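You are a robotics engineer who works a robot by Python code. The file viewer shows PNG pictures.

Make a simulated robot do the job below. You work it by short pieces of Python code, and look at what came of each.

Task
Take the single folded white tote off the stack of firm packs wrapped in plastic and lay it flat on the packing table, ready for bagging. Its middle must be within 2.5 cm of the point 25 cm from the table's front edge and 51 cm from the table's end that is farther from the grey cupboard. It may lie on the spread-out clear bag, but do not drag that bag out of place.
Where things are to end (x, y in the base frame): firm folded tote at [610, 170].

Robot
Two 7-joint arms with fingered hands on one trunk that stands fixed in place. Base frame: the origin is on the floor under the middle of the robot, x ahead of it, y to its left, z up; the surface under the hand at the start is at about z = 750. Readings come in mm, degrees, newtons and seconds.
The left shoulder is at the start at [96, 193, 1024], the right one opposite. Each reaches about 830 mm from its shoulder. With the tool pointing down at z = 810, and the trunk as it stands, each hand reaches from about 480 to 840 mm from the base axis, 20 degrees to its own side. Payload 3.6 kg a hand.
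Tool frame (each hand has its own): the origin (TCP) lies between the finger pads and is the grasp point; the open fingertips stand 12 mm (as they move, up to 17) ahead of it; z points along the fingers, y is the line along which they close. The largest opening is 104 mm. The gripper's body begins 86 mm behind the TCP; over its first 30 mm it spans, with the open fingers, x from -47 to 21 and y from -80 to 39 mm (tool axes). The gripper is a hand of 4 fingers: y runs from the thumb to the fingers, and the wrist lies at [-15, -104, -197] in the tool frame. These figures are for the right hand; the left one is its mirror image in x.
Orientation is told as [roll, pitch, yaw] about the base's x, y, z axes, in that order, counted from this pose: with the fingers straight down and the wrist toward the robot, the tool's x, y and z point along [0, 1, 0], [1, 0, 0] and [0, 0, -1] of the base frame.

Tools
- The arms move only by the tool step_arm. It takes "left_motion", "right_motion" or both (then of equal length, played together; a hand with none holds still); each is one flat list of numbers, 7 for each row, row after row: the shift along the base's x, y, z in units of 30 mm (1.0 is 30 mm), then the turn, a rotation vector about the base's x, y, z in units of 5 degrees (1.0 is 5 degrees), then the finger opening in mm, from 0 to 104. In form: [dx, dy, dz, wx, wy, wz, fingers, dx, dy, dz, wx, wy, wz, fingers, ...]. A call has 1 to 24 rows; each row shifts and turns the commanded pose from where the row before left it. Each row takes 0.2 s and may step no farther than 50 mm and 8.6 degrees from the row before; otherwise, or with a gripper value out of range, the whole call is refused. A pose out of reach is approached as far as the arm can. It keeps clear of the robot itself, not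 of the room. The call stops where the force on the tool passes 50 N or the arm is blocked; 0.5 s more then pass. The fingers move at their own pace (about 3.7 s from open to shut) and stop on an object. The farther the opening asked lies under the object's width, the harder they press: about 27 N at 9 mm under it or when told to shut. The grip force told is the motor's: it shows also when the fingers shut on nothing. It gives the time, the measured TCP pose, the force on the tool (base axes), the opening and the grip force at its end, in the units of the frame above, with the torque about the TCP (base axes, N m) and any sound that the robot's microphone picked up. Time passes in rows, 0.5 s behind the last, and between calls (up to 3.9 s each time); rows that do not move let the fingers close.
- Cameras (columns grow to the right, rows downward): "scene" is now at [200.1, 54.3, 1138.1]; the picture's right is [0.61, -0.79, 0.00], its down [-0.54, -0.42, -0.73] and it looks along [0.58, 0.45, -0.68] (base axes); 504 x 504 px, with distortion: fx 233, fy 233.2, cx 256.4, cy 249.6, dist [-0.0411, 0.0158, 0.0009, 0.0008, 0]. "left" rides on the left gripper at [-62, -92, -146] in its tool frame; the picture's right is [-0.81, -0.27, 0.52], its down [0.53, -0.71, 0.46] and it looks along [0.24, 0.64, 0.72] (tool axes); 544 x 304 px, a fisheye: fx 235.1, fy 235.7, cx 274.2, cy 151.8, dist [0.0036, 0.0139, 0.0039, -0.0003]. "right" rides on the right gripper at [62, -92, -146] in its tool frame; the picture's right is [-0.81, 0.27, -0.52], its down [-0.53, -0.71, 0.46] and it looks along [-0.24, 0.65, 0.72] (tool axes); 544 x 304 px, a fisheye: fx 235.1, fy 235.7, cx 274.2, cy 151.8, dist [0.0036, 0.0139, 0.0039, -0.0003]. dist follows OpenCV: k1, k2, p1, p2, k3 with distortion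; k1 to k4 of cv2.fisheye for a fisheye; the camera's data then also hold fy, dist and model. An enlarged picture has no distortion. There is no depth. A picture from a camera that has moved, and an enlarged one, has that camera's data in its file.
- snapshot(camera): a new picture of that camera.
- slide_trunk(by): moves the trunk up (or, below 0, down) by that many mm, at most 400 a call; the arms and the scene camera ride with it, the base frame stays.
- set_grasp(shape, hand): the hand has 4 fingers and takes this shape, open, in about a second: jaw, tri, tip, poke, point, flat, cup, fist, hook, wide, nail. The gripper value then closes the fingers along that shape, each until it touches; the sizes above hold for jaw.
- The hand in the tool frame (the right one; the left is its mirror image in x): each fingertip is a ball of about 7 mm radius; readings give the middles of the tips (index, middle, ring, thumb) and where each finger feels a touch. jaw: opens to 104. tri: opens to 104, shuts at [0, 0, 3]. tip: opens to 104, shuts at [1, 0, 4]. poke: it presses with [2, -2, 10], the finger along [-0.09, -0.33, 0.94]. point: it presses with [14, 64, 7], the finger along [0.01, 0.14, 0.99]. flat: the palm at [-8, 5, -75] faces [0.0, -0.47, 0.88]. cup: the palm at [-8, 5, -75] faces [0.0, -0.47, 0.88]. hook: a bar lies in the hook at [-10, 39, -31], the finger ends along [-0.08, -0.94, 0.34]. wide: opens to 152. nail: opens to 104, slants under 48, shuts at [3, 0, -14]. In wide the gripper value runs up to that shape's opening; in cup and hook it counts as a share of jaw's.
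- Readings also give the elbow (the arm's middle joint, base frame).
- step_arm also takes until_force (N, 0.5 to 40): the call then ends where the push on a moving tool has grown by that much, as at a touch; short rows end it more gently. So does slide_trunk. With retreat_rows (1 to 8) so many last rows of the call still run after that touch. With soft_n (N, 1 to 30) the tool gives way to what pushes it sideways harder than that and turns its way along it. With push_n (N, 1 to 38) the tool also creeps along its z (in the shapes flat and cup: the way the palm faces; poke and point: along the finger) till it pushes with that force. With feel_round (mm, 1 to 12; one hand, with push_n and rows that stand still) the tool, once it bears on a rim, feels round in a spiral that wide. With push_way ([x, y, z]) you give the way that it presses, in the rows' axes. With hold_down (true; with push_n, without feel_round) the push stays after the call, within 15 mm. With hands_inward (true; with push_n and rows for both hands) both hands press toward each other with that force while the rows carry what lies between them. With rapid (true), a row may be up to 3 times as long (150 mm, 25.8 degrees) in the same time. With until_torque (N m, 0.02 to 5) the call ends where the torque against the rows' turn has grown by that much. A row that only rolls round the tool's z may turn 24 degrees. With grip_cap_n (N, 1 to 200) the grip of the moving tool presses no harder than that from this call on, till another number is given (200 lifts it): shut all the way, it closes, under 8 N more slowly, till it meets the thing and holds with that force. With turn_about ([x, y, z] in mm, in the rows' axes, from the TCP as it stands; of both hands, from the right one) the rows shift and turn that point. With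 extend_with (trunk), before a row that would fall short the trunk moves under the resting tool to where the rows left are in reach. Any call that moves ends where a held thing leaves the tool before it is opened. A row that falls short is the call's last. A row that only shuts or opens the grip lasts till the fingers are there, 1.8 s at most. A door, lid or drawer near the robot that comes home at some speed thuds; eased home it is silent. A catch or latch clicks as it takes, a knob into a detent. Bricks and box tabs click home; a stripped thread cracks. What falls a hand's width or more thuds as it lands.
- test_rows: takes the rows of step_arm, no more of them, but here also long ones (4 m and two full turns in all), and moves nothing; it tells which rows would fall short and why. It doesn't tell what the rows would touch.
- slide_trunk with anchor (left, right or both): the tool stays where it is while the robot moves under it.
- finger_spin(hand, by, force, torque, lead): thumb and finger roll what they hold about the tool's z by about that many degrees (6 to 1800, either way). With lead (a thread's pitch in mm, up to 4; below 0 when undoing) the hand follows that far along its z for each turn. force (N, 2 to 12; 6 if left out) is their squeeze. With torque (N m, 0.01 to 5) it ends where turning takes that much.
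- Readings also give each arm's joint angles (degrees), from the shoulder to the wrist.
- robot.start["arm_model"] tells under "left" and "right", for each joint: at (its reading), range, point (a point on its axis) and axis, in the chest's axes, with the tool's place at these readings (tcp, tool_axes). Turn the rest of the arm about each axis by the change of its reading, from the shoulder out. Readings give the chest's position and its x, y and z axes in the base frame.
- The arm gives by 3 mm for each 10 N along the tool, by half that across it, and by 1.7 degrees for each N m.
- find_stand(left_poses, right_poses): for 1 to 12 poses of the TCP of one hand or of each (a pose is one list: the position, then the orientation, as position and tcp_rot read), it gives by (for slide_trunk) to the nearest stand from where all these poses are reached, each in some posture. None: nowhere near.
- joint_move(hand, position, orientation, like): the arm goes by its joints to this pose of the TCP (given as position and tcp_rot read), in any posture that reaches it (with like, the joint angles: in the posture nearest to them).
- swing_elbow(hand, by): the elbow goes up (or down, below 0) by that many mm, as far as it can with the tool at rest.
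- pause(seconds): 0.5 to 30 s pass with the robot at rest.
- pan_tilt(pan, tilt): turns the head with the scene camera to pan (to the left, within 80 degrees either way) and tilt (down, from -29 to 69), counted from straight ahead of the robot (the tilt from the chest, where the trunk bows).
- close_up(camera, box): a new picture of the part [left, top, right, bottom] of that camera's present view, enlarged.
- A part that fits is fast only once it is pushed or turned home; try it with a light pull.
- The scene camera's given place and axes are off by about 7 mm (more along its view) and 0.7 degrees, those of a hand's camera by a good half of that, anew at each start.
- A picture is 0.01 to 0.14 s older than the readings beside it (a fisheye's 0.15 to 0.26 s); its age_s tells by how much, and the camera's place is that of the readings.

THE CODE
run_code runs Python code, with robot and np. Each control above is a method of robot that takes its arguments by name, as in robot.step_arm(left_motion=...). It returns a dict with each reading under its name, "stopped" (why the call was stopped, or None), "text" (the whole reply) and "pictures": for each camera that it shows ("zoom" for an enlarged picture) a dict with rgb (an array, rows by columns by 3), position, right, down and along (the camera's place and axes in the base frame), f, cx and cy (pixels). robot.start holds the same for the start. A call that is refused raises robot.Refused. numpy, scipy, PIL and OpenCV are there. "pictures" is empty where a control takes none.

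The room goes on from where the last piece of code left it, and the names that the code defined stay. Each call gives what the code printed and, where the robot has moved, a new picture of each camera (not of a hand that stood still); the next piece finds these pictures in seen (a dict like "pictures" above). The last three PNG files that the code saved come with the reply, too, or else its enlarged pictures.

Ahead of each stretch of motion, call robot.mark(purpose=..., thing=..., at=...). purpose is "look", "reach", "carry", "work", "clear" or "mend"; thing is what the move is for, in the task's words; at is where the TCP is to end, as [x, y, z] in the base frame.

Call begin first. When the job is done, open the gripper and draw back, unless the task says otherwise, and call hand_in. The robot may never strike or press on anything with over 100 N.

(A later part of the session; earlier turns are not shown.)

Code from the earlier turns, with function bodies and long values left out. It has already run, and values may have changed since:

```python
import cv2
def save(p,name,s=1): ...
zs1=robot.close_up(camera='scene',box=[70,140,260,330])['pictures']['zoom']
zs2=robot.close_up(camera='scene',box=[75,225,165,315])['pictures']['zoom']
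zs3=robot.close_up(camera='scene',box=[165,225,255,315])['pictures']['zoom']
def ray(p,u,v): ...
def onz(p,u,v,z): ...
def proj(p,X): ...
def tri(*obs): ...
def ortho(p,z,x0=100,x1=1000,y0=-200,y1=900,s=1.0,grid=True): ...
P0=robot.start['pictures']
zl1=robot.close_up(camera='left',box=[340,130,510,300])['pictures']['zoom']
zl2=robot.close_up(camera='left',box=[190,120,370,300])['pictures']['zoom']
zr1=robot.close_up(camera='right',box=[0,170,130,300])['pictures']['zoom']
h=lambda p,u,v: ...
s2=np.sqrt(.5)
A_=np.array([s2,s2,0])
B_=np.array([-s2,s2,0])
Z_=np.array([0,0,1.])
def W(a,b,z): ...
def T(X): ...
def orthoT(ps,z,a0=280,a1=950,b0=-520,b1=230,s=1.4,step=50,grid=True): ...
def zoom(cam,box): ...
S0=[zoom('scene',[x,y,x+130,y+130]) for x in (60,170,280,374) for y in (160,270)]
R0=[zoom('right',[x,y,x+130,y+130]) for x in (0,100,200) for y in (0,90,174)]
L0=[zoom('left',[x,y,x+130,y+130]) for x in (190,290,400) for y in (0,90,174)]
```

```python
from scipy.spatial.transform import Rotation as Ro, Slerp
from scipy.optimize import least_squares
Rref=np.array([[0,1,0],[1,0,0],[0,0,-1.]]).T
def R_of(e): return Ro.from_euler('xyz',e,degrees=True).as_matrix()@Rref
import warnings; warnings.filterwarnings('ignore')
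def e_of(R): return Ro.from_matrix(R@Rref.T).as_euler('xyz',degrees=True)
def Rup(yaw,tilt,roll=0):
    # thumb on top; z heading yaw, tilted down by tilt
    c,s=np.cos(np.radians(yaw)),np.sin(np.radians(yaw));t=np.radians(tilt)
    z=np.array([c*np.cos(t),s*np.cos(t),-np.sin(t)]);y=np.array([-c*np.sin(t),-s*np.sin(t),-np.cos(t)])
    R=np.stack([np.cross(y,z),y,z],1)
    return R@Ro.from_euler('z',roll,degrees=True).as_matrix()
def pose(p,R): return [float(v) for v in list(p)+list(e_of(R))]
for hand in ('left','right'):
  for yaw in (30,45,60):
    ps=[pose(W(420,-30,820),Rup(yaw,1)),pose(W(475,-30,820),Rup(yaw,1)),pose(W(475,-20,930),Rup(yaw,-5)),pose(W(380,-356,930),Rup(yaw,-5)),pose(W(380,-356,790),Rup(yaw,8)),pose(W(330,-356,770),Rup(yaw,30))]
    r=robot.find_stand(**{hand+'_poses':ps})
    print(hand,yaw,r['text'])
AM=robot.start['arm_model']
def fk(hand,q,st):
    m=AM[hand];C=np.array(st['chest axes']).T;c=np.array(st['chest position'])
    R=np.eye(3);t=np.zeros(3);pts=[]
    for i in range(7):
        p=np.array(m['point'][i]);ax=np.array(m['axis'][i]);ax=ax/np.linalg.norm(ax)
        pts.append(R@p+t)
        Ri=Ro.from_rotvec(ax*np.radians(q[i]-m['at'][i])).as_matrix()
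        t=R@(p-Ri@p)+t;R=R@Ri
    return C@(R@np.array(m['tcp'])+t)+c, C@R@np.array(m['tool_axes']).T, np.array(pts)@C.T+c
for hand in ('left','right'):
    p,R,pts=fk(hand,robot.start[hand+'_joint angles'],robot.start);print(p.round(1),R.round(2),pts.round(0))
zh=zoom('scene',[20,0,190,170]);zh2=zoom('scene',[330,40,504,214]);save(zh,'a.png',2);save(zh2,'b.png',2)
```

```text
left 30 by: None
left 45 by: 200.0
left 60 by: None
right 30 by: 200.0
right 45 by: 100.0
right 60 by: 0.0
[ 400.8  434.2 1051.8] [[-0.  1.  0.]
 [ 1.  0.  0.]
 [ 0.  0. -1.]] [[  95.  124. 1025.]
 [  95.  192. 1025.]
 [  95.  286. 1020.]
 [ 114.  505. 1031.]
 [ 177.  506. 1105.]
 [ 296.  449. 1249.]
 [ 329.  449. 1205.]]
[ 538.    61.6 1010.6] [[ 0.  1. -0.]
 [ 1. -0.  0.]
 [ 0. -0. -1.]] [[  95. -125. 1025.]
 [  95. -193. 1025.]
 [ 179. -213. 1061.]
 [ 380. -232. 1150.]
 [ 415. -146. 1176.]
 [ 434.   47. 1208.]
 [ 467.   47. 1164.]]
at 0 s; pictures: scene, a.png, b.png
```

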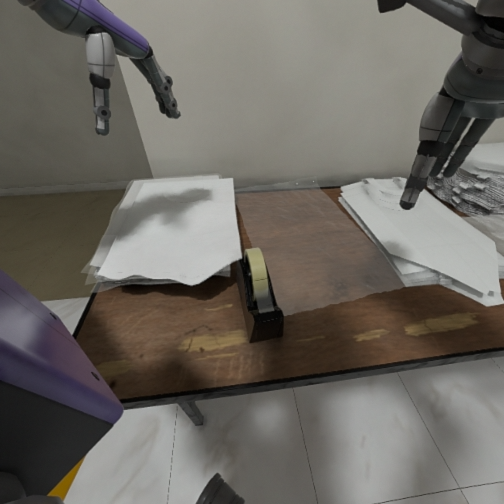

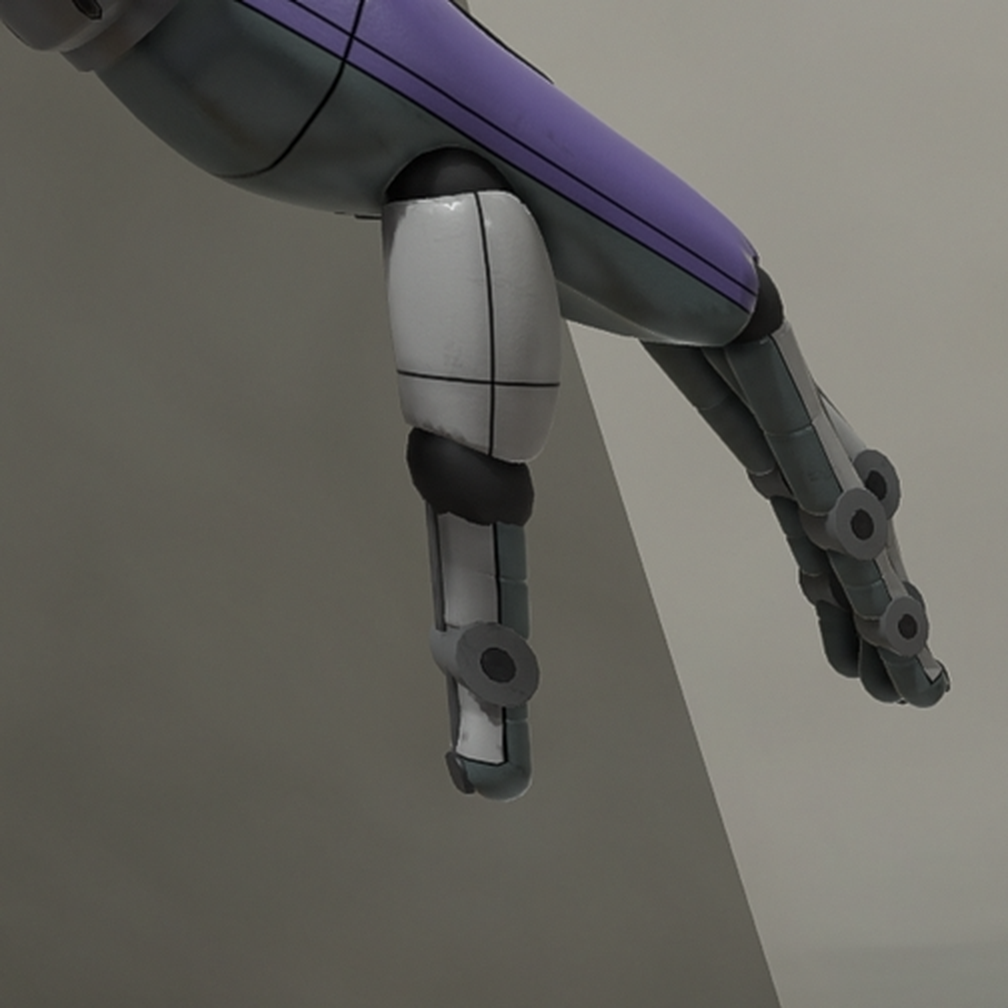

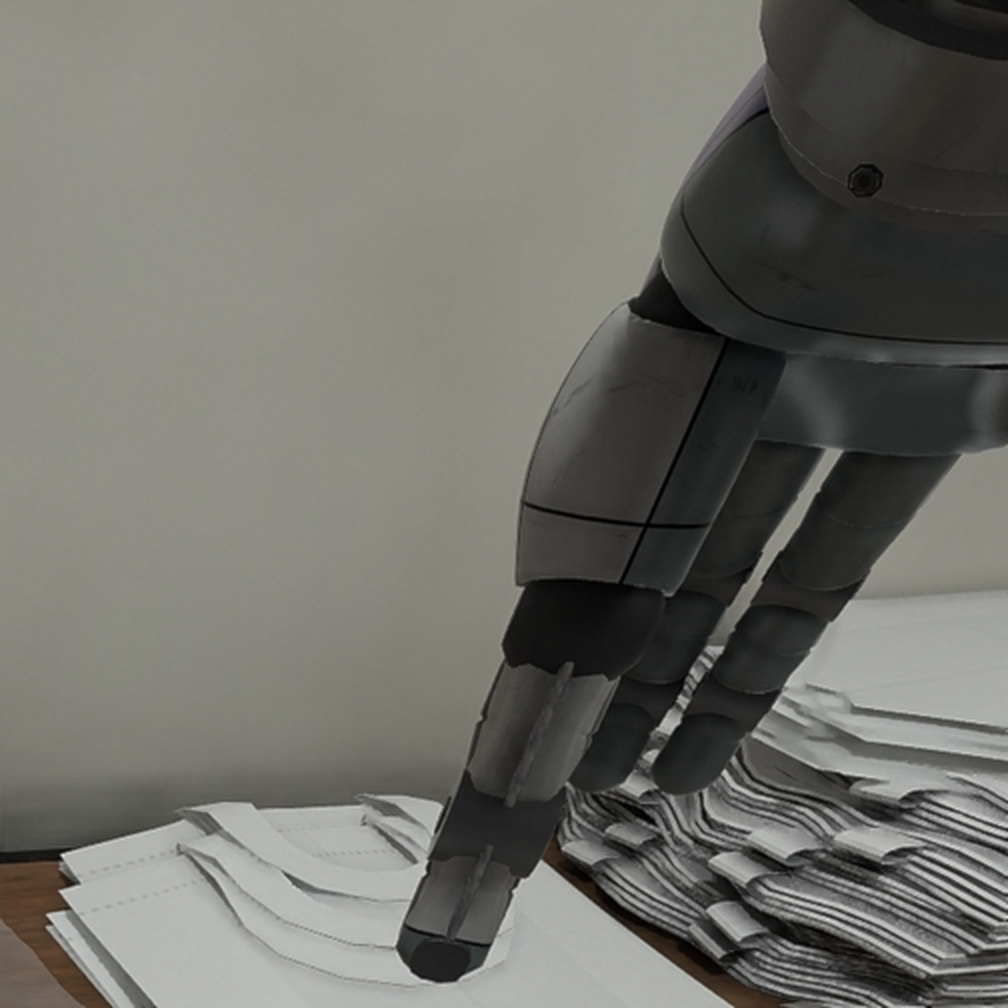

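```python
st=robot.start
def ik(hand,p,R,q0,st,w=0.02,qref=None):
    rg=np.array(AM[hand]['range']);q0=np.clip(q0,rg[:,0]+1,rg[:,1]-1)
    qr=q0 if qref is None else np.array(qref)
    def f(q):
        pp,RR,_=fk(hand,q,st)
        return np.r_[pp-p,Ro.from_matrix(RR@R.T).as_rotvec(degrees=True)*3,w*(q-qr)]
    s=least_squares(f,q0,bounds=(rg[:,0],rg[:,1]))
    return s.x,np.linalg.norm(s.fun[:6])
rng=np.random.default_rng(0)
rg=np.array(AM['right']['range'])
for nm,p,R in [('pre',W(420,-45,820),Rup(60,1)),('goal',W(380,-356,790),Rup(60,8))]:
    print(nm)
    for k in range(14):
        q,e=ik('right',p,R,rng.uniform(rg[:,0],rg[:,1]),st)
        if e<2: print(q.round(0),fk('right',q,st)[2][3].round(0),fk('right',q,st)[2][5].round(0))
def rows_from(ps,Rs,gs):
    out=[]
    for i in range(1,len(ps)):
        out+=list((ps[i]-ps[i-1])/30)+list(Ro.from_matrix(Rs[i]@Rs[i-1].T).as_rotvec(degrees=True)/5)+[gs[i] if hasattr(gs,'__len__') else gs]
    return [float(v) for v in out]
p0=np.array(st['right_position']);Rs0=R_of(st['right_tcp_rot'])
p1=W(410,-48,830);R1=Rup(60,1)
n=22
ts=np.linspace(0,1,n+1)
sl=Slerp([0,1],Ro.from_matrix([Rs0,R1]))
ps=[p0+(p1-p0)*t for t in ts];Rs=sl(ts).as_matrix()
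r=robot.test_rows(right_motion=rows_from(ps,Rs,40));print(r)
q=np.array(st['right_joint angles'])
for p,R in zip(ps,Rs):
    q,e=ik('right',p,R,q,st,w=0.1);pts=fk('right',q,st)[2];print(q.round(0),round(e,1),pts[3].round(0),pts[5].round(0))
```

```text
pre
[ 153.  -23. -120.  124.   23.  -57.  -54.] [ 349.  -48. 1137.] [218. 103. 928.]
[  45.  -13.  -68.  124.   -5.  -87. -172.] [150. -98. 732.] [218. 103. 928.]
[  94.   -4.  -93.  124. -164.   81.   61.] [ 355. -142.  858.] [218. 103. 928.]
[  94.   -4.  -93.  124. -164.   81.   61.] [ 355. -142.  858.] [218. 103. 928.]
[ 153.  -23. -120.  124.   23.  -57.  -54.] [ 349.  -48. 1137.] [218. 103. 928.]
goal
[  51.   -7.   -8.  122.   30. -104.  144.] [ 198. -152.  732.] [ 417. -132.  921.]
[  82.   42.  -59.  122.   56.  -60. -172.] [ 284. -382.  862.] [ 417. -132.  921.]
[  65.   28.  -36.  122. -129.   77.   -6.] [ 248. -325.  786.] [ 417. -132.  921.]
[  51.   -8.   -7.  122. -151.  105.  -37.] [ 197. -144.  733.] [ 417. -132.  921.]
[ 140.   39. -127.  122. -138.   22.   54.] [ 349. -372. 1067.] [ 417. -132.  921.]
[ -65.  133.   83.  122. -124.   39.   27.] [ 324. -401.  974.] [ 417. -132.  921.]
[  56.   13.  -22.  122. -137.   90.  -18.] [ 222. -255.  746.] [ 417. -132.  921.]
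{'stopped': None, 'text': 'every row is in reach\nright fingertips at the last pose, as now bent (base frame): [[329.0, 254.0, 773.0], [315.0, 264.0, 772.0], [298.0, 269.0, 772.0], [324.0, 258.0, 890.0]]', 'every row is in reach': '', 'right fingertips at the last pose, as now bent (base frame)': [[329.0, 254.0, 773.0], [315.0, 264.0, 772.0], [298.0, 269.0, 772.0], [324.0, 258.0, 890.0]], 'pictures': {}}
[ 149.   12.  -84.   94. -104.   94. -100.] 0.0 [ 381. -231. 1149.] [ 434.   48. 1206.]
[ 148.   12.  -83.   95. -102.   94.  -93.] 0.0 [ 383. -230. 1143.] [ 431.   50. 1201.]
[ 147.   12.  -82.   96. -101.   95.  -86.] 0.0 [ 386. -229. 1137.] [ 428.   51. 1195.]
[ 145.   12.  -81.   97. -100.   94.  -79.] 0.0 [ 388. -229. 1129.] [ 424.   52. 1188.]
[ 144.   12.  -80.   99. -100.   94.  -72.] 0.0 [ 391. -230. 1122.] [ 419.   52. 1180.]
[142.  12. -80. 101. -99.  93. -65.] 0.0 [ 394. -231. 1113.] [ 414.   52. 1172.]
[140.  12. -79. 103. -99.  92. -58.] 0.0 [ 396. -232. 1104.] [ 409.   52. 1163.]
[138.  13. -79. 105. -99.  91. -50.] 0.0 [ 398. -232. 1094.] [ 402.   51. 1152.]
[ 136.   13.  -78.  107. -100.   89.  -43.] 0.0 [ 400. -233. 1084.] [ 395.   51. 1141.]
[ 134.   13.  -78.  110. -101.   88.  -35.] 0.0 [ 402. -233. 1073.] [ 387.   50. 1130.]
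[ 132.   13.  -78.  112. -103.   86.  -27.] 0.0 [ 404. -233. 1061.] [ 378.   50. 1117.]
[ 130.   12.  -78.  115. -105.   85.  -20.] 0.1 [ 405. -232. 1048.] [ 368.   50. 1104.]
[ 127.   12.  -78.  117. -108.   84.  -12.] 0.1 [ 406. -230. 1035.] [ 358.   50. 1091.]
[ 125.   11.  -78.  119. -111.   82.   -4.] 0.1 [ 407. -227. 1020.] [ 347.   51. 1076.]
[ 122.   11.  -79.  122. -115.   82.    4.] 0.1 [ 406. -222. 1004.] [ 334.   52. 1062.]
[ 119.   10.  -79.  123. -120.   81.   12.] 0.1 [ 405. -216.  987.] [ 322.   55. 1047.]
[ 115.    8.  -80.  125. -125.   81.   20.] 0.1 [ 403. -209.  969.] [ 308.   58. 1031.]
[ 112.    7.  -81.  127. -131.   81.   27.] 0.1 [ 399. -200.  949.] [ 293.   61. 1016.]
[ 108.    5.  -83.  128. -137.   82.   34.] 0.1 [ 393. -190.  929.] [ 278.   66. 1000.]
[ 104.    3.  -84.  128. -144.   83.   40.] 0.1 [ 385. -179.  908.] [263.  71. 984.]
[ 100.    1.  -86.  128. -150.   83.   47.] 0.1 [ 375. -168.  887.] [247.  78. 969.]
[  96.   -1.  -88.  128. -157.   84.   52.] 0.1 [ 363. -157.  866.] [230.  86. 953.]
[  92.   -3.  -91.  127. -164.   85.   59.] 0.1 [ 351. -145.  851.] [213.  94. 938.]
at 0 s; pictures: scene
```

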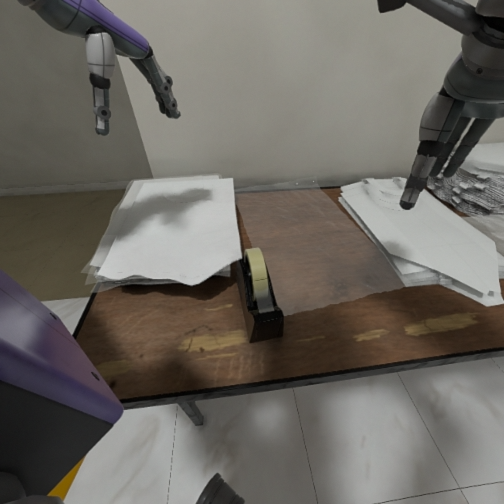

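```python
def onb(p,u,v,b):
    o,d=ray(p,u,v); return T(o+d*(b-o@B_)/(d@B_))
# roll outline seen from the left camera, on planes b=-122 (left face) and b=-152 (right face)
for uv in [(400,90),(430,62),(490,52),(550,62),(585,90),(578,125)]: print('L',onb(*h(zl1,*uv),-122))
for uv in [(405,65),(440,46),(500,41),(560,49),(592,68)]: print('R',onb(*h(zl1,*uv),-152))
def handpts(g):
    y=g/2+7
    P=[(x,y,3,10) for x in (6,-11,-28)]+[(0,-y,3,10),(0,-y-12,-25,13),(0,-55,-70,22),(0,-58,-100,24)]
    P+=[(x,max(y+4,30),-35,12) for x in (12,-11,-35)]+[(x,22,-75,16) for x in (8,-11,-31)]
    P+=[(-13,0,-105,36),(-13,-45,-135,38),(-15,-104,-197,48),(-15,-137,-241,50),(62,-92,-146,30)]
    return np.array(P,float)
boxes={'disp':([360,-175,750],[540,-105,838]),'roll':([410,-160,800],[525,-115,872]),'tote':([446,-117,812],[850,147,826]),'stack':([505,-90,750],[890,195,815]),'table':([298,-1200,700],[900,200,750]),'pile':([440,-760,750],[850,-452,790])}
def clear(p,R,g):
    H=handpts(g);X=H[:,:3]@R.T+p;Xt=np.stack([X@A_,X@B_,X[:,2]],1);o={}
    for k,(lo,hi) in boxes.items():
        d=np.linalg.norm(np.maximum(0,np.maximum(np.array(lo)-Xt,Xt-np.array(hi))),axis=1)-H[:,3];o[k]=int(d.min())
    return o
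def ease(n,k=3):
    v=np.minimum(1,np.minimum((np.arange(n)+1)/(k+1),(n-np.arange(n))/(k+1)));return np.r_[0,np.cumsum(v)/v.sum()]
def bez(P,t):
    P=[np.array(p,float) for p in P]
    while len(P)>1: P=[a+(b-a)*t for a,b in zip(P[:-1],P[1:])]
    return P[0]
YAW=57
dirv=np.array([np.cos(np.radians(YAW)),np.sin(np.radians(YAW)),0])
G=W(471,-34,819);pre=G-58*dirv+1*Z_
R1=Rup(YAW,1)
n=24
ps=[bez([p0,W(430,-130,1000),W(385,-48,960),pre],t) for t in ease(n)]
tr=np.r_[ease(21,2),1,1,1]
Rs=Slerp([0,1],Ro.from_matrix([Rs0,R1]))(np.clip(tr,0,1)).as_matrix()
gs=[104]+list(np.clip(np.linspace(98,20,n),38,104))
for p,R,g in zip(ps,Rs,gs): print(T(p),round(g),clear(p,R,g))
rows1=rows_from(ps,Rs,gs)
print(robot.test_rows(right_motion=rows1)['text'])
kp=[ps[0],ps[6],ps[12],ps[18],pre,G,W(471,-25,920),W(420,-190,925),W(374,-362,900),W(374,-362,790),W(385,-360,815),W(320,-372,815),W(280,-380,900)]
kR=[Rs[0],Rs[6],Rs[12],Rs[18],R1,R1,Rup(YAW,-10),Rup(YAW,-10),Rup(YAW+1,-10),Rup(YAW+1,6),Rup(YAW+1,22),Rup(YAW+1,22),Rup(YAW+1,22)]
print(robot.test_rows(right_motion=rows_from(kp,kR,38))['text'])
```

```text
L [ 509.1 -122.   832.6]
L [ 493.9 -122.   878.3]
L [ 468.5 -122.   896.7]
L [ 444.6 -122.   891.3]
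L [ 427.  -122.   863.7]
L [ 421.  -122.   816.1]
R [ 510.7 -152.   812.2]
R [ 491.5 -152.   845.1]
R [ 463.  -152.   857.3]
R [ 436.5 -152.   852.9]
R [ 419.9 -152.   833.3]
[ 425.3 -336.4 1009.3] 104 {'disp': 196, 'roll': 181, 'tote': 250, 'stack': 295, 'table': 246, 'pile': 213}
[ 425.4 -329.1 1009. ] 98 {'disp': 193, 'roll': 177, 'tote': 245, 'stack': 290, 'table': 244, 'pile': 213}
[ 425.6 -314.8 1008.2] 95 {'disp': 186, 'roll': 167, 'tote': 235, 'stack': 279, 'table': 240, 'pile': 214}
[ 425.6 -294.1 1006.8] 91 {'disp': 177, 'roll': 155, 'tote': 222, 'stack': 265, 'table': 233, 'pile': 217}
[ 425.  -267.9 1004.6] 88 {'disp': 168, 'roll': 142, 'tote': 208, 'stack': 249, 'table': 226, 'pile': 225}
[ 424.1 -243.4 1001.8] 84 {'disp': 164, 'roll': 134, 'tote': 196, 'stack': 236, 'table': 219, 'pile': 236}
[ 422.7 -220.4  998.4] 81 {'disp': 153, 'roll': 129, 'tote': 187, 'stack': 225, 'table': 211, 'pile': 249}
[ 421.  -199.   994.4] 78 {'disp': 132, 'roll': 113, 'tote': 179, 'stack': 217, 'table': 203, 'pile': 264}
[ 419.  -179.2  989.8] 74 {'disp': 115, 'roll': 91, 'tote': 158, 'stack': 201, 'table': 195, 'pile': 278}
[ 417.  -160.9  984.4] 71 {'disp': 101, 'roll': 72, 'tote': 140, 'stack': 185, 'table': 187, 'pile': 291}
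[ 414.8 -144.   978.3] 67 {'disp': 91, 'roll': 59, 'tote': 124, 'stack': 171, 'table': 179, 'pile': 303}
[ 412.6 -128.6  971.4] 64 {'disp': 83, 'roll': 51, 'tote': 111, 'stack': 159, 'table': 171, 'pile': 311}
[ 410.6 -114.6  963.7] 61 {'disp': 74, 'roll': 43, 'tote': 101, 'stack': 148, 'table': 162, 'pile': 319}
[ 408.7 -102.   955. ] 57 {'disp': 65, 'roll': 36, 'tote': 94, 'stack': 138, 'table': 153, 'pile': 327}
[407.  -90.7 945.4] 54 {'disp': 58, 'roll': 33, 'tote': 86, 'stack': 130, 'table': 144, 'pile': 336}
[405.7 -80.8 934.9] 51 {'disp': 53, 'roll': 29, 'tote': 78, 'stack': 122, 'table': 135, 'pile': 344}
[404.8 -72.2 923.3] 47 {'disp': 48, 'roll': 26, 'tote': 69, 'stack': 115, 'table': 126, 'pile': 351}
[404.3 -64.9 910.7] 44 {'disp': 38, 'roll': 28, 'tote': 59, 'stack': 108, 'table': 115, 'pile': 358}
[404.5 -58.8 896.9] 40 {'disp': 26, 'roll': 32, 'tote': 48, 'stack': 101, 'table': 103, 'pile': 365}
[405.2 -53.9 882. ] 38 {'disp': 19, 'roll': 39, 'tote': 38, 'stack': 94, 'table': 89, 'pile': 365}
[406.8 -50.2 865.9] 38 {'disp': 21, 'roll': 44, 'tote': 28, 'stack': 87, 'table': 74, 'pile': 359}
[409.1 -47.7 848.5] 38 {'disp': 24, 'roll': 46, 'tote': 23, 'stack': 82, 'table': 57, 'pile': 353}
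[411.4 -46.6 834.6] 38 {'disp': 24, 'roll': 46, 'tote': 21, 'stack': 79, 'table': 43, 'pile': 348}
[413.3 -46.2 825. ] 38 {'disp': 24, 'roll': 45, 'tote': 21, 'stack': 78, 'table': 33, 'pile': 344}
[414.3 -46.1 820. ] 38 {'disp': 23, 'roll': 45, 'tote': 23, 'stack': 76, 'table': 28, 'pile': 342}
every row is in reach
right fingertips at the last pose, as now bent (base frame): [[331.0, 258.0, 762.0], [318.0, 268.0, 761.0], [301.0, 274.0, 761.0], [327.0, 262.0, 879.0]]
right hand would fall short: row 6 (row 6: the arm would meet the other arm; short by 7.0 mm and 1.0 degrees; another posture of the arm reaches the last pose; with extend_with the robot looks for a place from which the rows are in reach)
right fingertips at the last pose, as now bent (base frame): [[462.0, -91.0, 845.0], [448.0, -81.0, 844.0], [431.0, -75.0, 845.0], [479.0, -51.0, 954.0]]
at 0 s; pictures: scene
```

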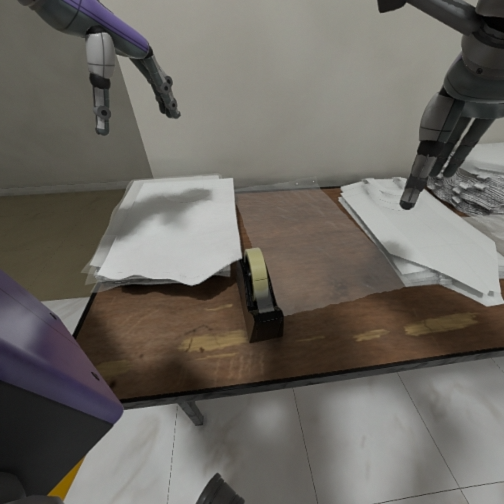

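```python
boxes['roll']=([418,-153,800],[512,-123,875])
def plan(YAW,bg):
    dirv=np.array([np.cos(np.radians(YAW)),np.sin(np.radians(YAW)),0])
    G=W(471,bg,819);pre=W(414,bg-6,820);R1=Rup(YAW,1)
    n=24
    ps=[bez([p0,W(430,-130,1005),W(390,bg-4,975),pre],t) for t in ease(n)]
    Rs=Slerp([0,1],Ro.from_matrix([Rs0,R1]))(np.clip(np.r_[ease(21,2),1,1,1],0,1)).as_matrix()
    return G,pre,R1,ps,Rs
for YAW,bg in ((57,-34),(60,-36),(63,-38),(66,-40)):
  G,pre,R1,ps,Rs=plan(YAW,bg)
  for tl in (-3,-20):
    kp=[ps[0],ps[6],ps[12],ps[18],pre,G,W(471,bg+4,870),W(471,bg,915),W(455,-90,935),W(435,-150,938),W(410,-240,930),W(374,-362,900),W(374,-362,790),W(385,-360,815),W(320,-372,815),W(280,-380,900)]
    kR=[Rs[0],Rs[6],Rs[12],Rs[18],R1,R1]+[Rup(YAW,tl)]*5+[Rup(YAW+1,tl),Rup(YAW+1,6),Rup(YAW+1,22),Rup(YAW+1,22),Rup(YAW+1,22)]
    print(YAW,tl,robot.test_rows(right_motion=rows_from(kp,kR,38))['text'].split('\n')[0])
    print([min(v for k,v in clear(p,R,8).items() if k in('disp','roll')) for p,R in zip(kp,kR)])
```

```text
57 -3 every row is in reach
[209, 129, 70, 36, 29, 25, 35, 53, 19, 23, 59, 153, 149, 148, 166, 194]
57 -20 right hand would fall short: row 6, 7, 8, 9, 10, 11, 12 (row 6: the arm would meet the robot's body; short by 29.0 mm and 12.0 degrees; another posture of the arm reaches the last pose; with extend_with the robot looks for a place from which the rows are in reach)
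[209, 129, 70, 36, 29, 25, 31, 39, 13, 12, 50, 148, 149, 148, 166, 194]
60 -3 every row is in reach
[209, 129, 70, 35, 23, 18, 28, 47, 18, 24, 60, 155, 149, 148, 167, 195]
60 -20 right hand would fall short: row 6, 7, 8, 9, 10, 11, 12 (row 6: joint 5 at its end (1 is at the shoulder); short by 32.0 mm and 13.0 degrees; another posture of the arm reaches the last pose; with extend_with the robot looks for a place from which the rows are in reach)
[209, 129, 70, 35, 23, 18, 24, 33, 11, 12, 51, 150, 149, 148, 167, 195]
63 -3 every row is in reach
[209, 129, 70, 33, 17, 10, 21, 42, 18, 24, 61, 157, 149, 148, 168, 196]
63 -20 right hand would fall short: row 6, 7, 8, 9, 10, 11 (row 6: joint 5 at its end (1 is at the shoulder); short by 33.0 mm and 14.0 degrees; another posture of the arm reaches the last pose; with extend_with the robot looks for a place from which the rows are in reach)
[209, 129, 70, 33, 17, 10, 16, 27, 9, 12, 52, 151, 149, 148, 168, 196]
66 -3 every row is in reach
[209, 129, 70, 32, 11, 3, 14, 36, 17, 24, 62, 157, 150, 149, 169, 197]
66 -20 right hand would fall short: row 6, 7, 8, 9 (row 6: joint 5 at its end (1 is at the shoulder); short by 33.0 mm and 13.0 degrees; another posture of the arm reaches the last pose; with extend_with the robot looks for a place from which the rows are in reach)
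[209, 129, 70, 32, 11, 3, 9, 22, 7, 12, 53, 153, 150, 149, 169, 197]
at 0 s; pictures: scene
```

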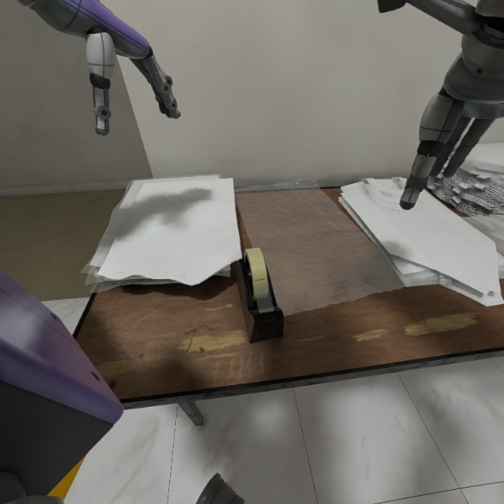

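```python
for yaw in (45,50,55):
  for tl in (-12,-20):
    ps_=[pose(W(414,-36,820),Rup(yaw,1)),pose(W(471,-30,819),Rup(yaw,1)),pose(W(471,-26,860),Rup(yaw,tl)),pose(W(460,-26,930),Rup(yaw,tl)),pose(W(420,-150,940),Rup(yaw,tl)),pose(W(374,-356,900),Rup(yaw,tl)),pose(W(374,-356,800),Rup(yaw,-5)),pose(W(320,-356,815),Rup(yaw,25))]
    print(yaw,tl,robot.find_stand(right_poses=ps_)['text'])
```

```text
45 -12 by: 100.0
45 -20 by: 100.0
50 -12 by: 100.0
50 -20 by: 100.0
55 -12 by: 100.0
55 -20 by: 100.0
at 0 s; pictures: scene
```

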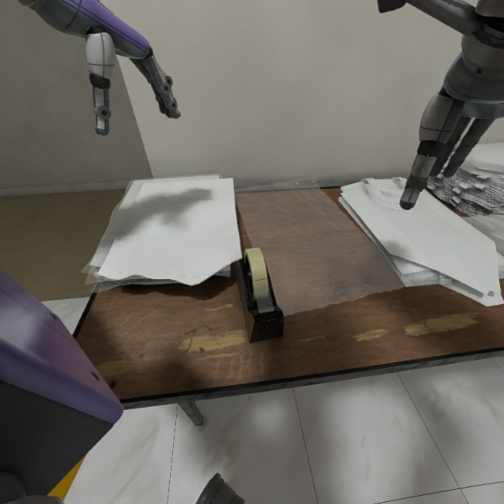

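```python
robot.mark(purpose='reach',thing='folded white tote',at=[float(v) for v in W(471,-29,819)])
st=robot.slide_trunk(by=130,anchor='right');print(st['text'])
p0=np.array(st['right_position']);Rs0=R_of(st['right_tcp_rot'])
for YAW,bg in ((48,-27),(52,-29),(56,-32)):
  G,pre,R1,ps,Rs=plan(YAW,bg)
  for tl in (-3,-12,-20):
    kp=[ps[0],ps[6],ps[12],ps[18],pre,G,W(471,bg+4,870),W(465,bg,925),W(440,-90,940),W(420,-150,940),W(400,-240,930),W(374,-358,900),W(374,-358,790),W(385,-358,815),W(320,-365,815),W(280,-370,900)]
    kR=[Rs[0],Rs[6],Rs[12],Rs[18],R1,R1]+[Rup(YAW,tl)]*5+[Rup(YAW+1,tl),Rup(YAW+1,6),Rup(YAW+1,22),Rup(YAW+1,22),Rup(YAW+1,22)]
    print(YAW,tl,robot.test_rows(right_motion=rows_from(kp,kR,38))['text'].split('\n')[0])
```

```text
time: 2.4
left_position: [402.3, 433.2, 1180.5]
left_tcp_rot: [0.0, 0.1, 0.0]
left_wrist_force: [-0.2, -0.5, -0.9]
left_torque: [0.0, 0.03, 0.0]
left_finger_gap: 103.4
left_gripper_force: 0.1
left_shape: jaw
left_fingertips: [[-6.2, 57.5, 2.8], [11.1, 59.8, 3.4], [27.6, 59.9, -0.1], [-0.5, -57.7, 1.8]]
left_joint angles: [45.8, 93.1, 27.8, 105.2, 94.6, -95.9, 16.7]
left_elbow: [90.7, 500.4, 1183.8]
right_position: [538.7, 62.5, 1007.7]
right_tcp_rot: [0.0, 0.0, 0.0]
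right_wrist_force: [0.2, 0.2, -0.1]
right_torque: [-0.01, -0.01, 0.0]
right_finger_gap: 103.9
right_gripper_force: 0.0
right_shape: jaw
right_fingertips: [[5.3, 58.5, 2.9], [-11.3, 59.6, 3.5], [-27.6, 58.5, 0.0], [-0.3, -59.0, 2.0]]
right_joint angles: [133.1, 13.4, -94.4, 98.4, -114.3, 84.1, -92.8]
right_elbow: [375.8, -235.6, 1215.5]
trunk travel left (down, up): [-382.0, 155.0]
chest position: [57.7, 0.1, 1155.4]
chest axes: [[0.8677, 0.0, -0.4972], [0.0, 1.0, 0.0001], [0.4972, -0.0001, 0.8677]]
head pan, tilt: [37.5, 42.9]
48 -3 right hand would fall short: row 4, 5, 10, 11, 12 (row 4: joint 2, 5 at its end (1 is at the shoulder); short by 10.0 mm and 2.0 degrees; another posture of the arm reaches the last pose; with extend_with the robot looks for a place from which the rows are in reach)
48 -12 right hand would fall short: row 4, 5, 6, 7, 8, 9, 10, 11, 12, 13 (row 4: joint 2, 5 at its end (1 is at the shoulder); short by 10.0 mm and 2.0 degrees; another posture of the arm reaches the last pose; with extend_with the robot looks for a place from which the rows are in reach)
48 -20 right hand would fall short: row 4, 5, 6, 7, 8, 9, 10, 11, 12, 13 (row 4: joint 2, 5 at its end (1 is at the shoulder); short by 10.0 mm and 2.0 degrees; another posture of the arm reaches the last pose; with extend_with the robot looks for a place from which the rows are in reach)
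52 -3 right hand would fall short: row 4, 5, 6, 9, 10 (row 4: the arm would meet the robot's body; short by 23.0 mm and 4.0 degrees; another posture of the arm reaches the last pose; with extend_with the robot looks for a place from which the rows are in reach)
52 -12 right hand would fall short: row 4, 5, 6, 7, 8, 9, 10, 11, 12, 13 (row 4: the arm would meet the robot's body; short by 23.0 mm and 4.0 degrees; another posture of the arm reaches the last pose; with extend_with the robot looks for a place from which the rows are in reach)
52 -20 right hand would fall short: row 4, 5, 6, 7, 8, 9, 10, 11, 12, 13 (row 4: the arm would meet the robot's body; short by 23.0 mm and 4.0 degrees; another posture of the arm reaches the last pose; with extend_with the robot looks for a place from which the rows are in reach)
56 -3 right hand would fall short: row 4, 5, 6 (row 4: joint 5 at its end (1 is at the shoulder); short by 37.0 mm and 7.0 degrees; another posture of the arm reaches the last pose; with extend_with the robot looks for a place from which the rows are in reach)
56 -12 right hand would fall short: row 4, 5, 6, 7, 8, 9, 10, 11, 12, 13 (row 4: joint 5 at its end (1 is at the shoulder); short by 37.0 mm and 7.0 degrees; another posture of the arm reaches the last pose; with extend_with the robot looks for a place from which the rows are in reach)
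56 -20 right hand would fall short: row 4, 5, 6, 7, 8, 9, 10, 11, 12, 13 (row 4: joint 5 at its end (1 is at the shoulder); short by 37.0 mm and 7.0 degrees; another posture of the arm reaches the last pose; with extend_with the robot looks for a place from which the rows are in reach)
at 2 s; pictures: scene, left
```

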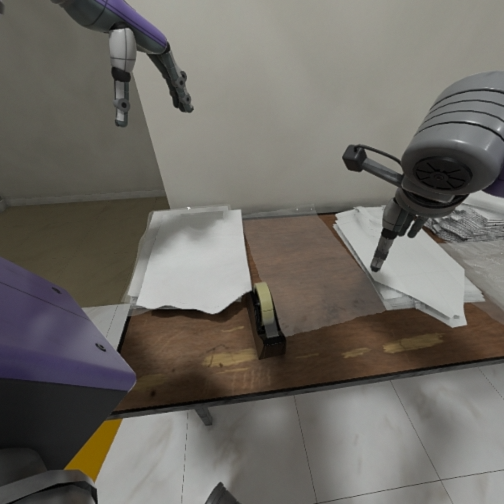

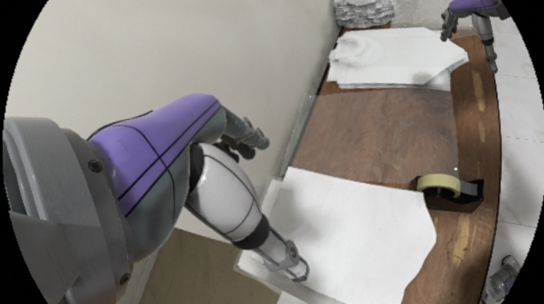

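```python
P1=dict(seen)
qs=np.array(st['right_joint angles'])
YAW=50;bg=-28
keys=[('above',W(400,-36,900),Rup(YAW,8)),('pre',W(414,-33,820),Rup(YAW,1)),('G',W(471,bg,819),Rup(YAW,1)),('lift',W(465,bg,925),Rup(YAW,-15)),('cross',W(420,-150,940),Rup(YAW,-15)),('over',W(374,-356,900),Rup(YAW,-15)),('down',W(374,-356,790),Rup(YAW,-5)),('out',W(320,-365,815),Rup(YAW,22))]
def ik7(p,R,q0,j,val):
    def f(q):
        pp,RR,_=fk('right',q,st)
        return np.r_[pp-p,Ro.from_matrix(RR@R.T).as_rotvec(degrees=True)*3,0.2*(q[j]-val)]
    s=least_squares(f,np.clip(q0,rg[:,0]+1,rg[:,1]-1),bounds=(rg[:,0],rg[:,1]));return s.x,np.linalg.norm(s.fun[:6])
for nm,p,R in keys:
    print(nm)
    for j7 in (-160,-135,-110,-85):
        q,e=ik7(p,R,np.array([80,0,-90,115,10,-80,j7]),6,j7);pts=fk('right',q,st)[2]
        print('  ',q.round(0),round(e,1),pts[3].round(0),pts[5].round(0))
```

```text
above
   [  39.  -13.  -73.  119.  -13.  -92. -160.] 0.0 [130. -94. 853.] [ 181.  129. 1031.]
   [  62.   -9.  -85.  119.    2.  -95. -135.] 0.0 [ 241. -117.  890.] [ 181.  129. 1031.]
   [  86.   -9.  -97.  119.   16.  -90. -110.] 0.0 [ 326. -115.  974.] [ 181.  129. 1031.]
   [ 111.  -15. -109.  119.   29.  -80.  -85.] 0.0 [ 365.  -86. 1092.] [ 181.  129. 1031.]
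pre
   [  30.   -7.  -71.  108.  -20.  -64. -160.] 0.0 [  85. -129.  839.] [179. 129. 928.]
   [  52.   -2.  -87.  108.  -13.  -71. -135.] 0.0 [ 193. -151.  858.] [179. 129. 928.]
   [  74.   -5. -104.  108.   -4.  -75. -110.] 0.0 [ 286. -139.  920.] [179. 129. 928.]
   [  95.  -13. -120.  108.    6.  -75.  -85.] 0.0 [ 340.  -97. 1009.] [179. 129. 928.]
G
   [  35.  -15.  -68.   95.  -17.  -61. -160.] 0.0 [114. -87. 853.] [216. 173. 927.]
   [  57.  -10.  -85.   95.   -8.  -66. -135.] 0.0 [ 213. -112.  876.] [216. 173. 927.]
   [  78.  -11. -103.   95.    2.  -68. -110.] 0.0 [ 296. -105.  941.] [216. 173. 927.]
   [  99.  -19. -119.   95.   11.  -65.  -85.] 0.0 [ 338.  -68. 1030.] [216. 173. 927.]
lift
   [  34.  -14.  -69.  107.  -23.  -57. -160.] 0.0 [106. -93. 850.] [197. 152. 975.]
   [  55.   -8.  -83.  107.  -19.  -65. -135.] 0.0 [ 210. -118.  872.] [197. 152. 975.]
   [  78.   -9.  -98.  107.  -12.  -72. -110.] 0.0 [ 299. -117.  940.] [197. 152. 975.]
   [ 100.  -15. -113.  107.   -3.  -75.  -85.] 0.0 [ 349.  -87. 1036.] [197. 152. 975.]
cross
   [  44.    6.  -61.  126.   -4.  -61. -160.] 0.0 [ 164. -201.  845.] [252.  34. 990.]
   [  63.   14.  -77.  126.   -6.  -63. -135.] 0.0 [ 252. -238.  891.] [252.  34. 990.]
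   [  85.   15.  -96.  126.   -7.  -66. -110.] 0.0 [ 328. -244.  967.] [252.  34. 990.]
   [ 107.    9. -113.  126.   -7.  -69.  -85.] 0.0 [ 376. -217. 1063.] [252.  34. 990.]
over
   [  57.   42.  -55.  120.   28.  -31. -160.] 0.0 [ 203. -384.  933.] [ 365. -144.  950.]
   [  72.   47.  -74.  120.   12.  -27. -135.] 0.0 [ 238. -403.  979.] [ 365. -144.  950.]
   [  87.   49.  -92.  120.   -5.  -26. -110.] 0.0 [ 267. -407. 1022.] [ 365. -144.  950.]
   [ 103.   46. -111.  120.  -21.  -29.  -85.] 0.0 [ 297. -400. 1068.] [ 365. -144.  950.]
down
   [  59.   39.  -65.  107.   25.  -28. -160.] 0.0 [ 210. -370.  925.] [ 373. -135.  877.]
   [  72.   42.  -83.  107.   11.  -24. -135.] 0.0 [ 247. -381.  963.] [ 373. -135.  877.]
   [  85.   42.  -99.  107.   -5.  -24. -110.] 0.0 [ 279. -380.  999.] [ 373. -135.  877.]
   [  98.   39. -116.  107.  -21.  -26.  -85.] 0.0 [ 310. -368. 1036.] [ 373. -135.  877.]
out
   [  74.   44.  -68.  120.   46.  -65. -160.] 0.0 [ 251. -391.  978.] [ 381. -132.  986.]
   [ 112.   44. -114.  120.   46.  -44. -135.] 0.0 [ 315. -389. 1102.] [ 381. -132.  986.]
   [ 131.   33. -138.  120.   36.  -30. -110.] 0.0 [ 347. -345. 1179.] [ 380. -132.  986.]
   [ 138.   26. -147.  120.   25.  -25.  -92.] 0.3 [ 357. -314. 1210.] [ 380. -132.  986.]
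at 2 s; pictures: none, as the robot has not moved
```

```python
for tgt,tl in ((W(405,-36,900),8),(W(405,-36,930),12),(W(410,-34,860),4)):
    q1,e=ik7(tgt,Rup(YAW,tl),np.array([80,0,-90,115,10,-80,-110]),6,-110)
    print('target',T(tgt),q1.round(0))
    for t in np.linspace(0,1,11):
        p,R,pts=fk('right',qs+(q1-qs)*t,st)
        print('  ',T(p),'wrist',pts[5].round(0),'elb',pts[3].round(0),clear(p,R,104))
```

```text
target [405. -36. 900.] [  87.   -9.  -97.  118.   17.  -90. -110.]
   [ 424.9 -337.7 1008. ] wrist [ 435.   47. 1205.] elb [ 378. -237. 1215.] {'disp': 196, 'roll': 186, 'tote': 250, 'stack': 295, 'table': 244, 'pile': 211}
   [ 421.6 -217.6  966.1] wrist [ 420.   62. 1172.] elb [ 384. -224. 1190.] {'disp': 119, 'roll': 104, 'tote': 164, 'stack': 193, 'table': 180, 'pile': 228}
   [ 403.9 -104.8  967.7] wrist [ 401.   76. 1141.] elb [ 387. -212. 1165.] {'disp': 76, 'roll': 39, 'tote': 90, 'stack': 123, 'table': 164, 'pile': 312}
   [ 388.5  -18.7 1004.7] wrist [ 379.   89. 1114.] elb [ 388. -200. 1139.] {'disp': 114, 'roll': 89, 'tote': 117, 'stack': 147, 'table': 192, 'pile': 373}
   [ 388.    30.7 1057.1] wrist [ 354.   99. 1090.] elb [ 387. -187. 1114.] {'disp': 170, 'roll': 139, 'tote': 156, 'stack': 182, 'table': 231, 'pile': 360}
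   [ 406.1   44.1 1100.7] wrist [ 327.  109. 1070.] elb [ 383. -175. 1089.] {'disp': 184, 'roll': 155, 'tote': 189, 'stack': 210, 'table': 264, 'pile': 358}
   [ 436.3   31.8 1115.7] wrist [ 299.  116. 1054.] elb [ 376. -162. 1064.] {'disp': 177, 'roll': 155, 'tote': 189, 'stack': 216, 'table': 250, 'pile': 374}
   [ 464.3    8.1 1093.4] wrist [ 270.  123. 1042.] elb [ 367. -150. 1040.] {'disp': 161, 'roll': 136, 'tote': 167, 'stack': 192, 'table': 238, 'pile': 404}
   [ 474.1  -14.3 1038.8] wrist [ 241.  127. 1034.] elb [ 356. -138. 1018.] {'disp': 127, 'roll': 108, 'tote': 126, 'stack': 142, 'table': 201, 'pile': 396}
   [454.9 -28.8 967.5] wrist [ 212.  130. 1031.] elb [ 343. -126.  996.] {'disp': 74, 'roll': 71, 'tote': 61, 'stack': 91, 'table': 136, 'pile': 395}
   [405. -36. 900.] wrist [ 184.  132. 1031.] elb [ 327. -114.  977.] {'disp': 41, 'roll': 72, 'tote': 38, 'stack': 97, 'table': 80, 'pile': 399}
target [405. -36. 930.] [  92.  -12.  -92.  118.   27.  -94. -110.]
   [ 424.9 -337.7 1008. ] wrist [ 435.   47. 1205.] elb [ 378. -237. 1215.] {'disp': 196, 'roll': 186, 'tote': 250, 'stack': 295, 'table': 244, 'pile': 211}
   [ 422.3 -210.7  972.8] wrist [ 418.   64. 1177.] elb [ 383. -223. 1193.] {'disp': 121, 'roll': 103, 'tote': 164, 'stack': 192, 'table': 186, 'pile': 238}
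   [404.3 -93.5 983.8] wrist [ 397.   80. 1152.] elb [ 387. -209. 1171.] {'disp': 91, 'roll': 54, 'tote': 104, 'stack': 132, 'table': 179, 'pile': 330}
   [ 389.    -6.9 1030.9] wrist [ 375.   94. 1130.] elb [ 388. -195. 1148.] {'disp': 142, 'roll': 117, 'tote': 143, 'stack': 169, 'table': 218, 'pile': 389}
   [ 390.    39.3 1091.7] wrist [ 350.  105. 1111.] elb [ 388. -181. 1126.] {'disp': 199, 'roll': 168, 'tote': 189, 'stack': 212, 'table': 264, 'pile': 378}
   [ 411.1   47.9 1139.6] wrist [ 324.  116. 1096.] elb [ 385. -167. 1104.] {'disp': 214, 'roll': 188, 'tote': 225, 'stack': 246, 'table': 294, 'pile': 378}
   [ 444.4   31.4 1154.1] wrist [ 297.  124. 1084.] elb [ 379. -154. 1082.] {'disp': 205, 'roll': 188, 'tote': 222, 'stack': 247, 'table': 278, 'pile': 396}
   [ 473.8    6.1 1128. ] wrist [ 270.  130. 1076.] elb [ 372. -140. 1061.] {'disp': 195, 'roll': 167, 'tote': 199, 'stack': 226, 'table': 272, 'pile': 427}
   [ 482.4  -15.5 1068.9] wrist [ 242.  135. 1072.] elb [ 363. -126. 1041.] {'disp': 159, 'roll': 136, 'tote': 158, 'stack': 171, 'table': 234, 'pile': 417}
   [459.2 -28.5 995.6] wrist [ 216.  138. 1071.] elb [ 352. -113. 1022.] {'disp': 98, 'roll': 85, 'tote': 90, 'stack': 117, 'table': 165, 'pile': 415}
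   [405. -36. 930.] wrist [ 190.  139. 1073.] elb [ 339.  -99. 1004.] {'disp': 52, 'roll': 73, 'tote': 57, 'stack': 112, 'table': 111, 'pile': 404}
target [410. -34. 860.] [  81.   -7. -102.  113.    6.  -82. -110.]
   [ 424.9 -337.7 1008. ] wrist [ 435.   47. 1205.] elb [ 378. -237. 1215.] {'disp': 196, 'roll': 186, 'tote': 250, 'stack': 295, 'table': 244, 'pile': 211}
   [ 421.7 -226.8  958.9] wrist [ 424.   60. 1166.] elb [ 384. -226. 1186.] {'disp': 118, 'roll': 105, 'tote': 167, 'stack': 197, 'table': 173, 'pile': 216}
   [ 406.  -120.5  949.8] wrist [ 408.   73. 1129.] elb [ 387. -215. 1158.] {'disp': 59, 'roll': 22, 'tote': 78, 'stack': 115, 'table': 147, 'pile': 289}
   [392.3 -36.  974.4] wrist [ 387.   84. 1095.] elb [ 388. -204. 1129.] {'disp': 81, 'roll': 54, 'tote': 87, 'stack': 121, 'table': 161, 'pile': 348}
   [ 391.6   16.5 1015.9] wrist [ 363.   94. 1065.] elb [ 385. -193. 1100.] {'disp': 133, 'roll': 102, 'tote': 116, 'stack': 145, 'table': 191, 'pile': 339}
   [ 407.5   35.9 1052.8] wrist [ 337.  103. 1039.] elb [ 379. -182. 1071.] {'disp': 142, 'roll': 114, 'tote': 142, 'stack': 166, 'table': 217, 'pile': 332}
   [ 434.4   29.2 1066.7] wrist [ 308.  111. 1018.] elb [ 371. -171. 1043.] {'disp': 138, 'roll': 113, 'tote': 147, 'stack': 169, 'table': 217, 'pile': 346}
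   [ 460.4    8.8 1047.7] wrist [ 277.  117. 1001.] elb [ 359. -160. 1017.] {'disp': 118, 'roll': 97, 'tote': 125, 'stack': 147, 'table': 194, 'pile': 375}
   [471.  -13.  997.8] wrist [245. 123. 989.] elb [ 345. -149.  992.] {'disp': 87, 'roll': 75, 'tote': 83, 'stack': 103, 'table': 158, 'pile': 370}
   [455.4 -28.  929.3] wrist [213. 127. 981.] elb [ 328. -138.  968.] {'disp': 52, 'roll': 62, 'tote': 22, 'stack': 55, 'table': 97, 'pile': 372}
   [410. -34. 860.] wrist [181. 130. 978.] elb [ 309. -127.  947.] {'disp': 43, 'roll': 73, 'tote': 28, 'stack': 85, 'table': 37, 'pile': 387}
at 2 s; pictures: none, as the robot has not moved
```

```python
tgt=W(405,-35,920);Rt=Rup(YAW,8)
q1,e=ik7(tgt,Rt,np.array([80,0,-90,115,10,-80,-110]),6,-112)
def brief(r,hand='right'):
    R=R_of(r[hand+'_tcp_rot']);z=R[:,2]
    print('t',r['time'],'stop',r['stopped'],'abz',T(r[hand+'_position']),'yaw %.1f tilt %.1f xz %.1f'%(np.degrees(np.arctan2(z[1],z[0])),-np.degrees(np.arcsin(z[2])),np.degrees(np.arcsin(R[2,0]))))
    for k in ('wrist_force','torque','finger_gap','gripper_force','fingertips','joint angles','elbow'): print('  ',k,r[hand+'_'+k])
    for l in r['text'].split('\n'):
        if not any(l.startswith(s) for s in ('time','left_','right_position','right_tcp','right_wrist_force:','right_torque:','right_finger_gap','right_gripper_force','right_shape','right_fingertips','right_joint','right_elbow','trunk travel','chest','head pan')): print('  *',l)
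robot.mark(purpose='reach',thing='folded white tote',at=[float(v) for v in W(471,-28,819)])
st=robot.joint_move(hand='right',position=[float(v) for v in tgt],orientation=[float(v) for v in e_of(Rt)],like=[float(v) for v in q1])
brief(st)
```

```text
t 6.6 stop None abz [404.5 -35.3 920.1] yaw 50.1 tilt 7.9 xz -0.0
   wrist_force [0.3, 0.2, 0.8]
   torque [0.0, -0.02, 0.05]
   finger_gap 104.0
   gripper_force 0.0
   fingertips [[5.3, 58.5, 2.9], [-11.3, 59.6, 3.5], [-27.6, 58.5, 0.0], [-0.3, -59.0, 2.0]]
   joint angles [87.8, -10.1, -94.8, 118.7, 19.1, -91.5, -110.6]
   elbow [329.6, -110.6, 988.2]
at 7 s; pictures: scene, right
```

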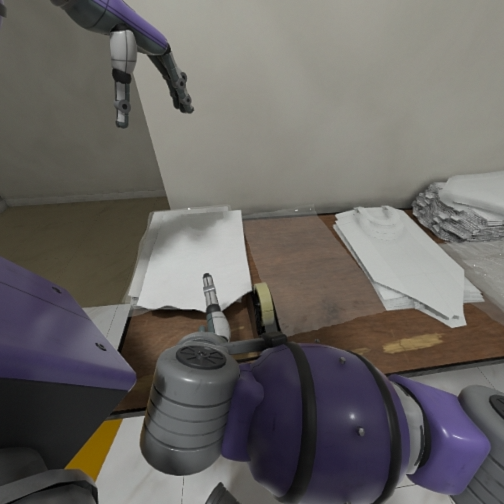

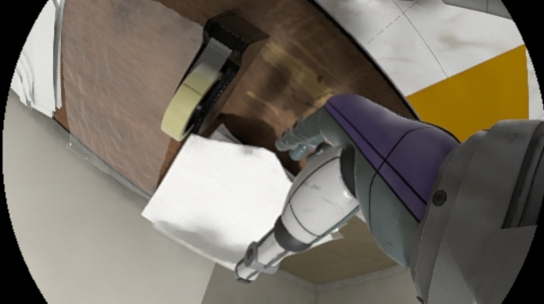

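```python
P2=dict(seen)
z2=zoom('right',[175,85,315,225])
cp=np.array(st['right_position']);cR=R_of(st['right_tcp_rot'])
pre=W(414,-33,819);R1=Rup(YAW,1)
n=13;ts=ease(n)
ps=[cp+(pre-cp)*t for t in ts];Rs=Slerp([0,1],Ro.from_matrix([cR,R1]))(np.clip(ts,0,1)).as_matrix()
rows=rows_from(ps,Rs,36)
kp=[cp]+[k[1] for k in keys[1:]];kR=[cR]+[k[2] for k in keys[1:]]
print(robot.test_rows(right_motion=rows_from(kp,kR,36))['text'])
st=robot.step_arm(right_motion=rows);brief(st)
z3=zoom('right',[180,90,340,250])
save(z2['rgb'][::-1,::-1],'a.png',2);save(z3['rgb'][::-1,::-1],'b.png',2)
z3l=zoom('left',[385,180,505,300]);save(z3l,'c.png',2)
```

```text
every row is in reach
right fingertips at the last pose, as now bent (base frame): [[477.0, -50.0, 760.0], [464.0, -38.0, 759.0], [449.0, -30.0, 760.0], [500.0, -13.0, 869.0]]
t 9.6 stop None abz [414.9 -32.  818.4] yaw 49.9 tilt 1.5 xz 0.2
   wrist_force [-0.5, 0.4, 0.6]
   torque [-0.04, -0.02, 0.0]
   finger_gap 35.0
   gripper_force 0.1
   fingertips [[5.2, 24.0, 3.8], [-10.8, 25.5, 4.3], [-26.8, 25.0, 0.0], [0.0, -25.6, 3.1]]
   joint angles [58.8, -2.3, -92.8, 106.8, -10.1, -72.5, -127.2]
   elbow [224.0, -151.3, 875.6]
  * right joints allow a turn about the tool's z of: [310.0, -100.0]
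at 10 s; pictures: scene, right, a.png, b.png, c.png
```

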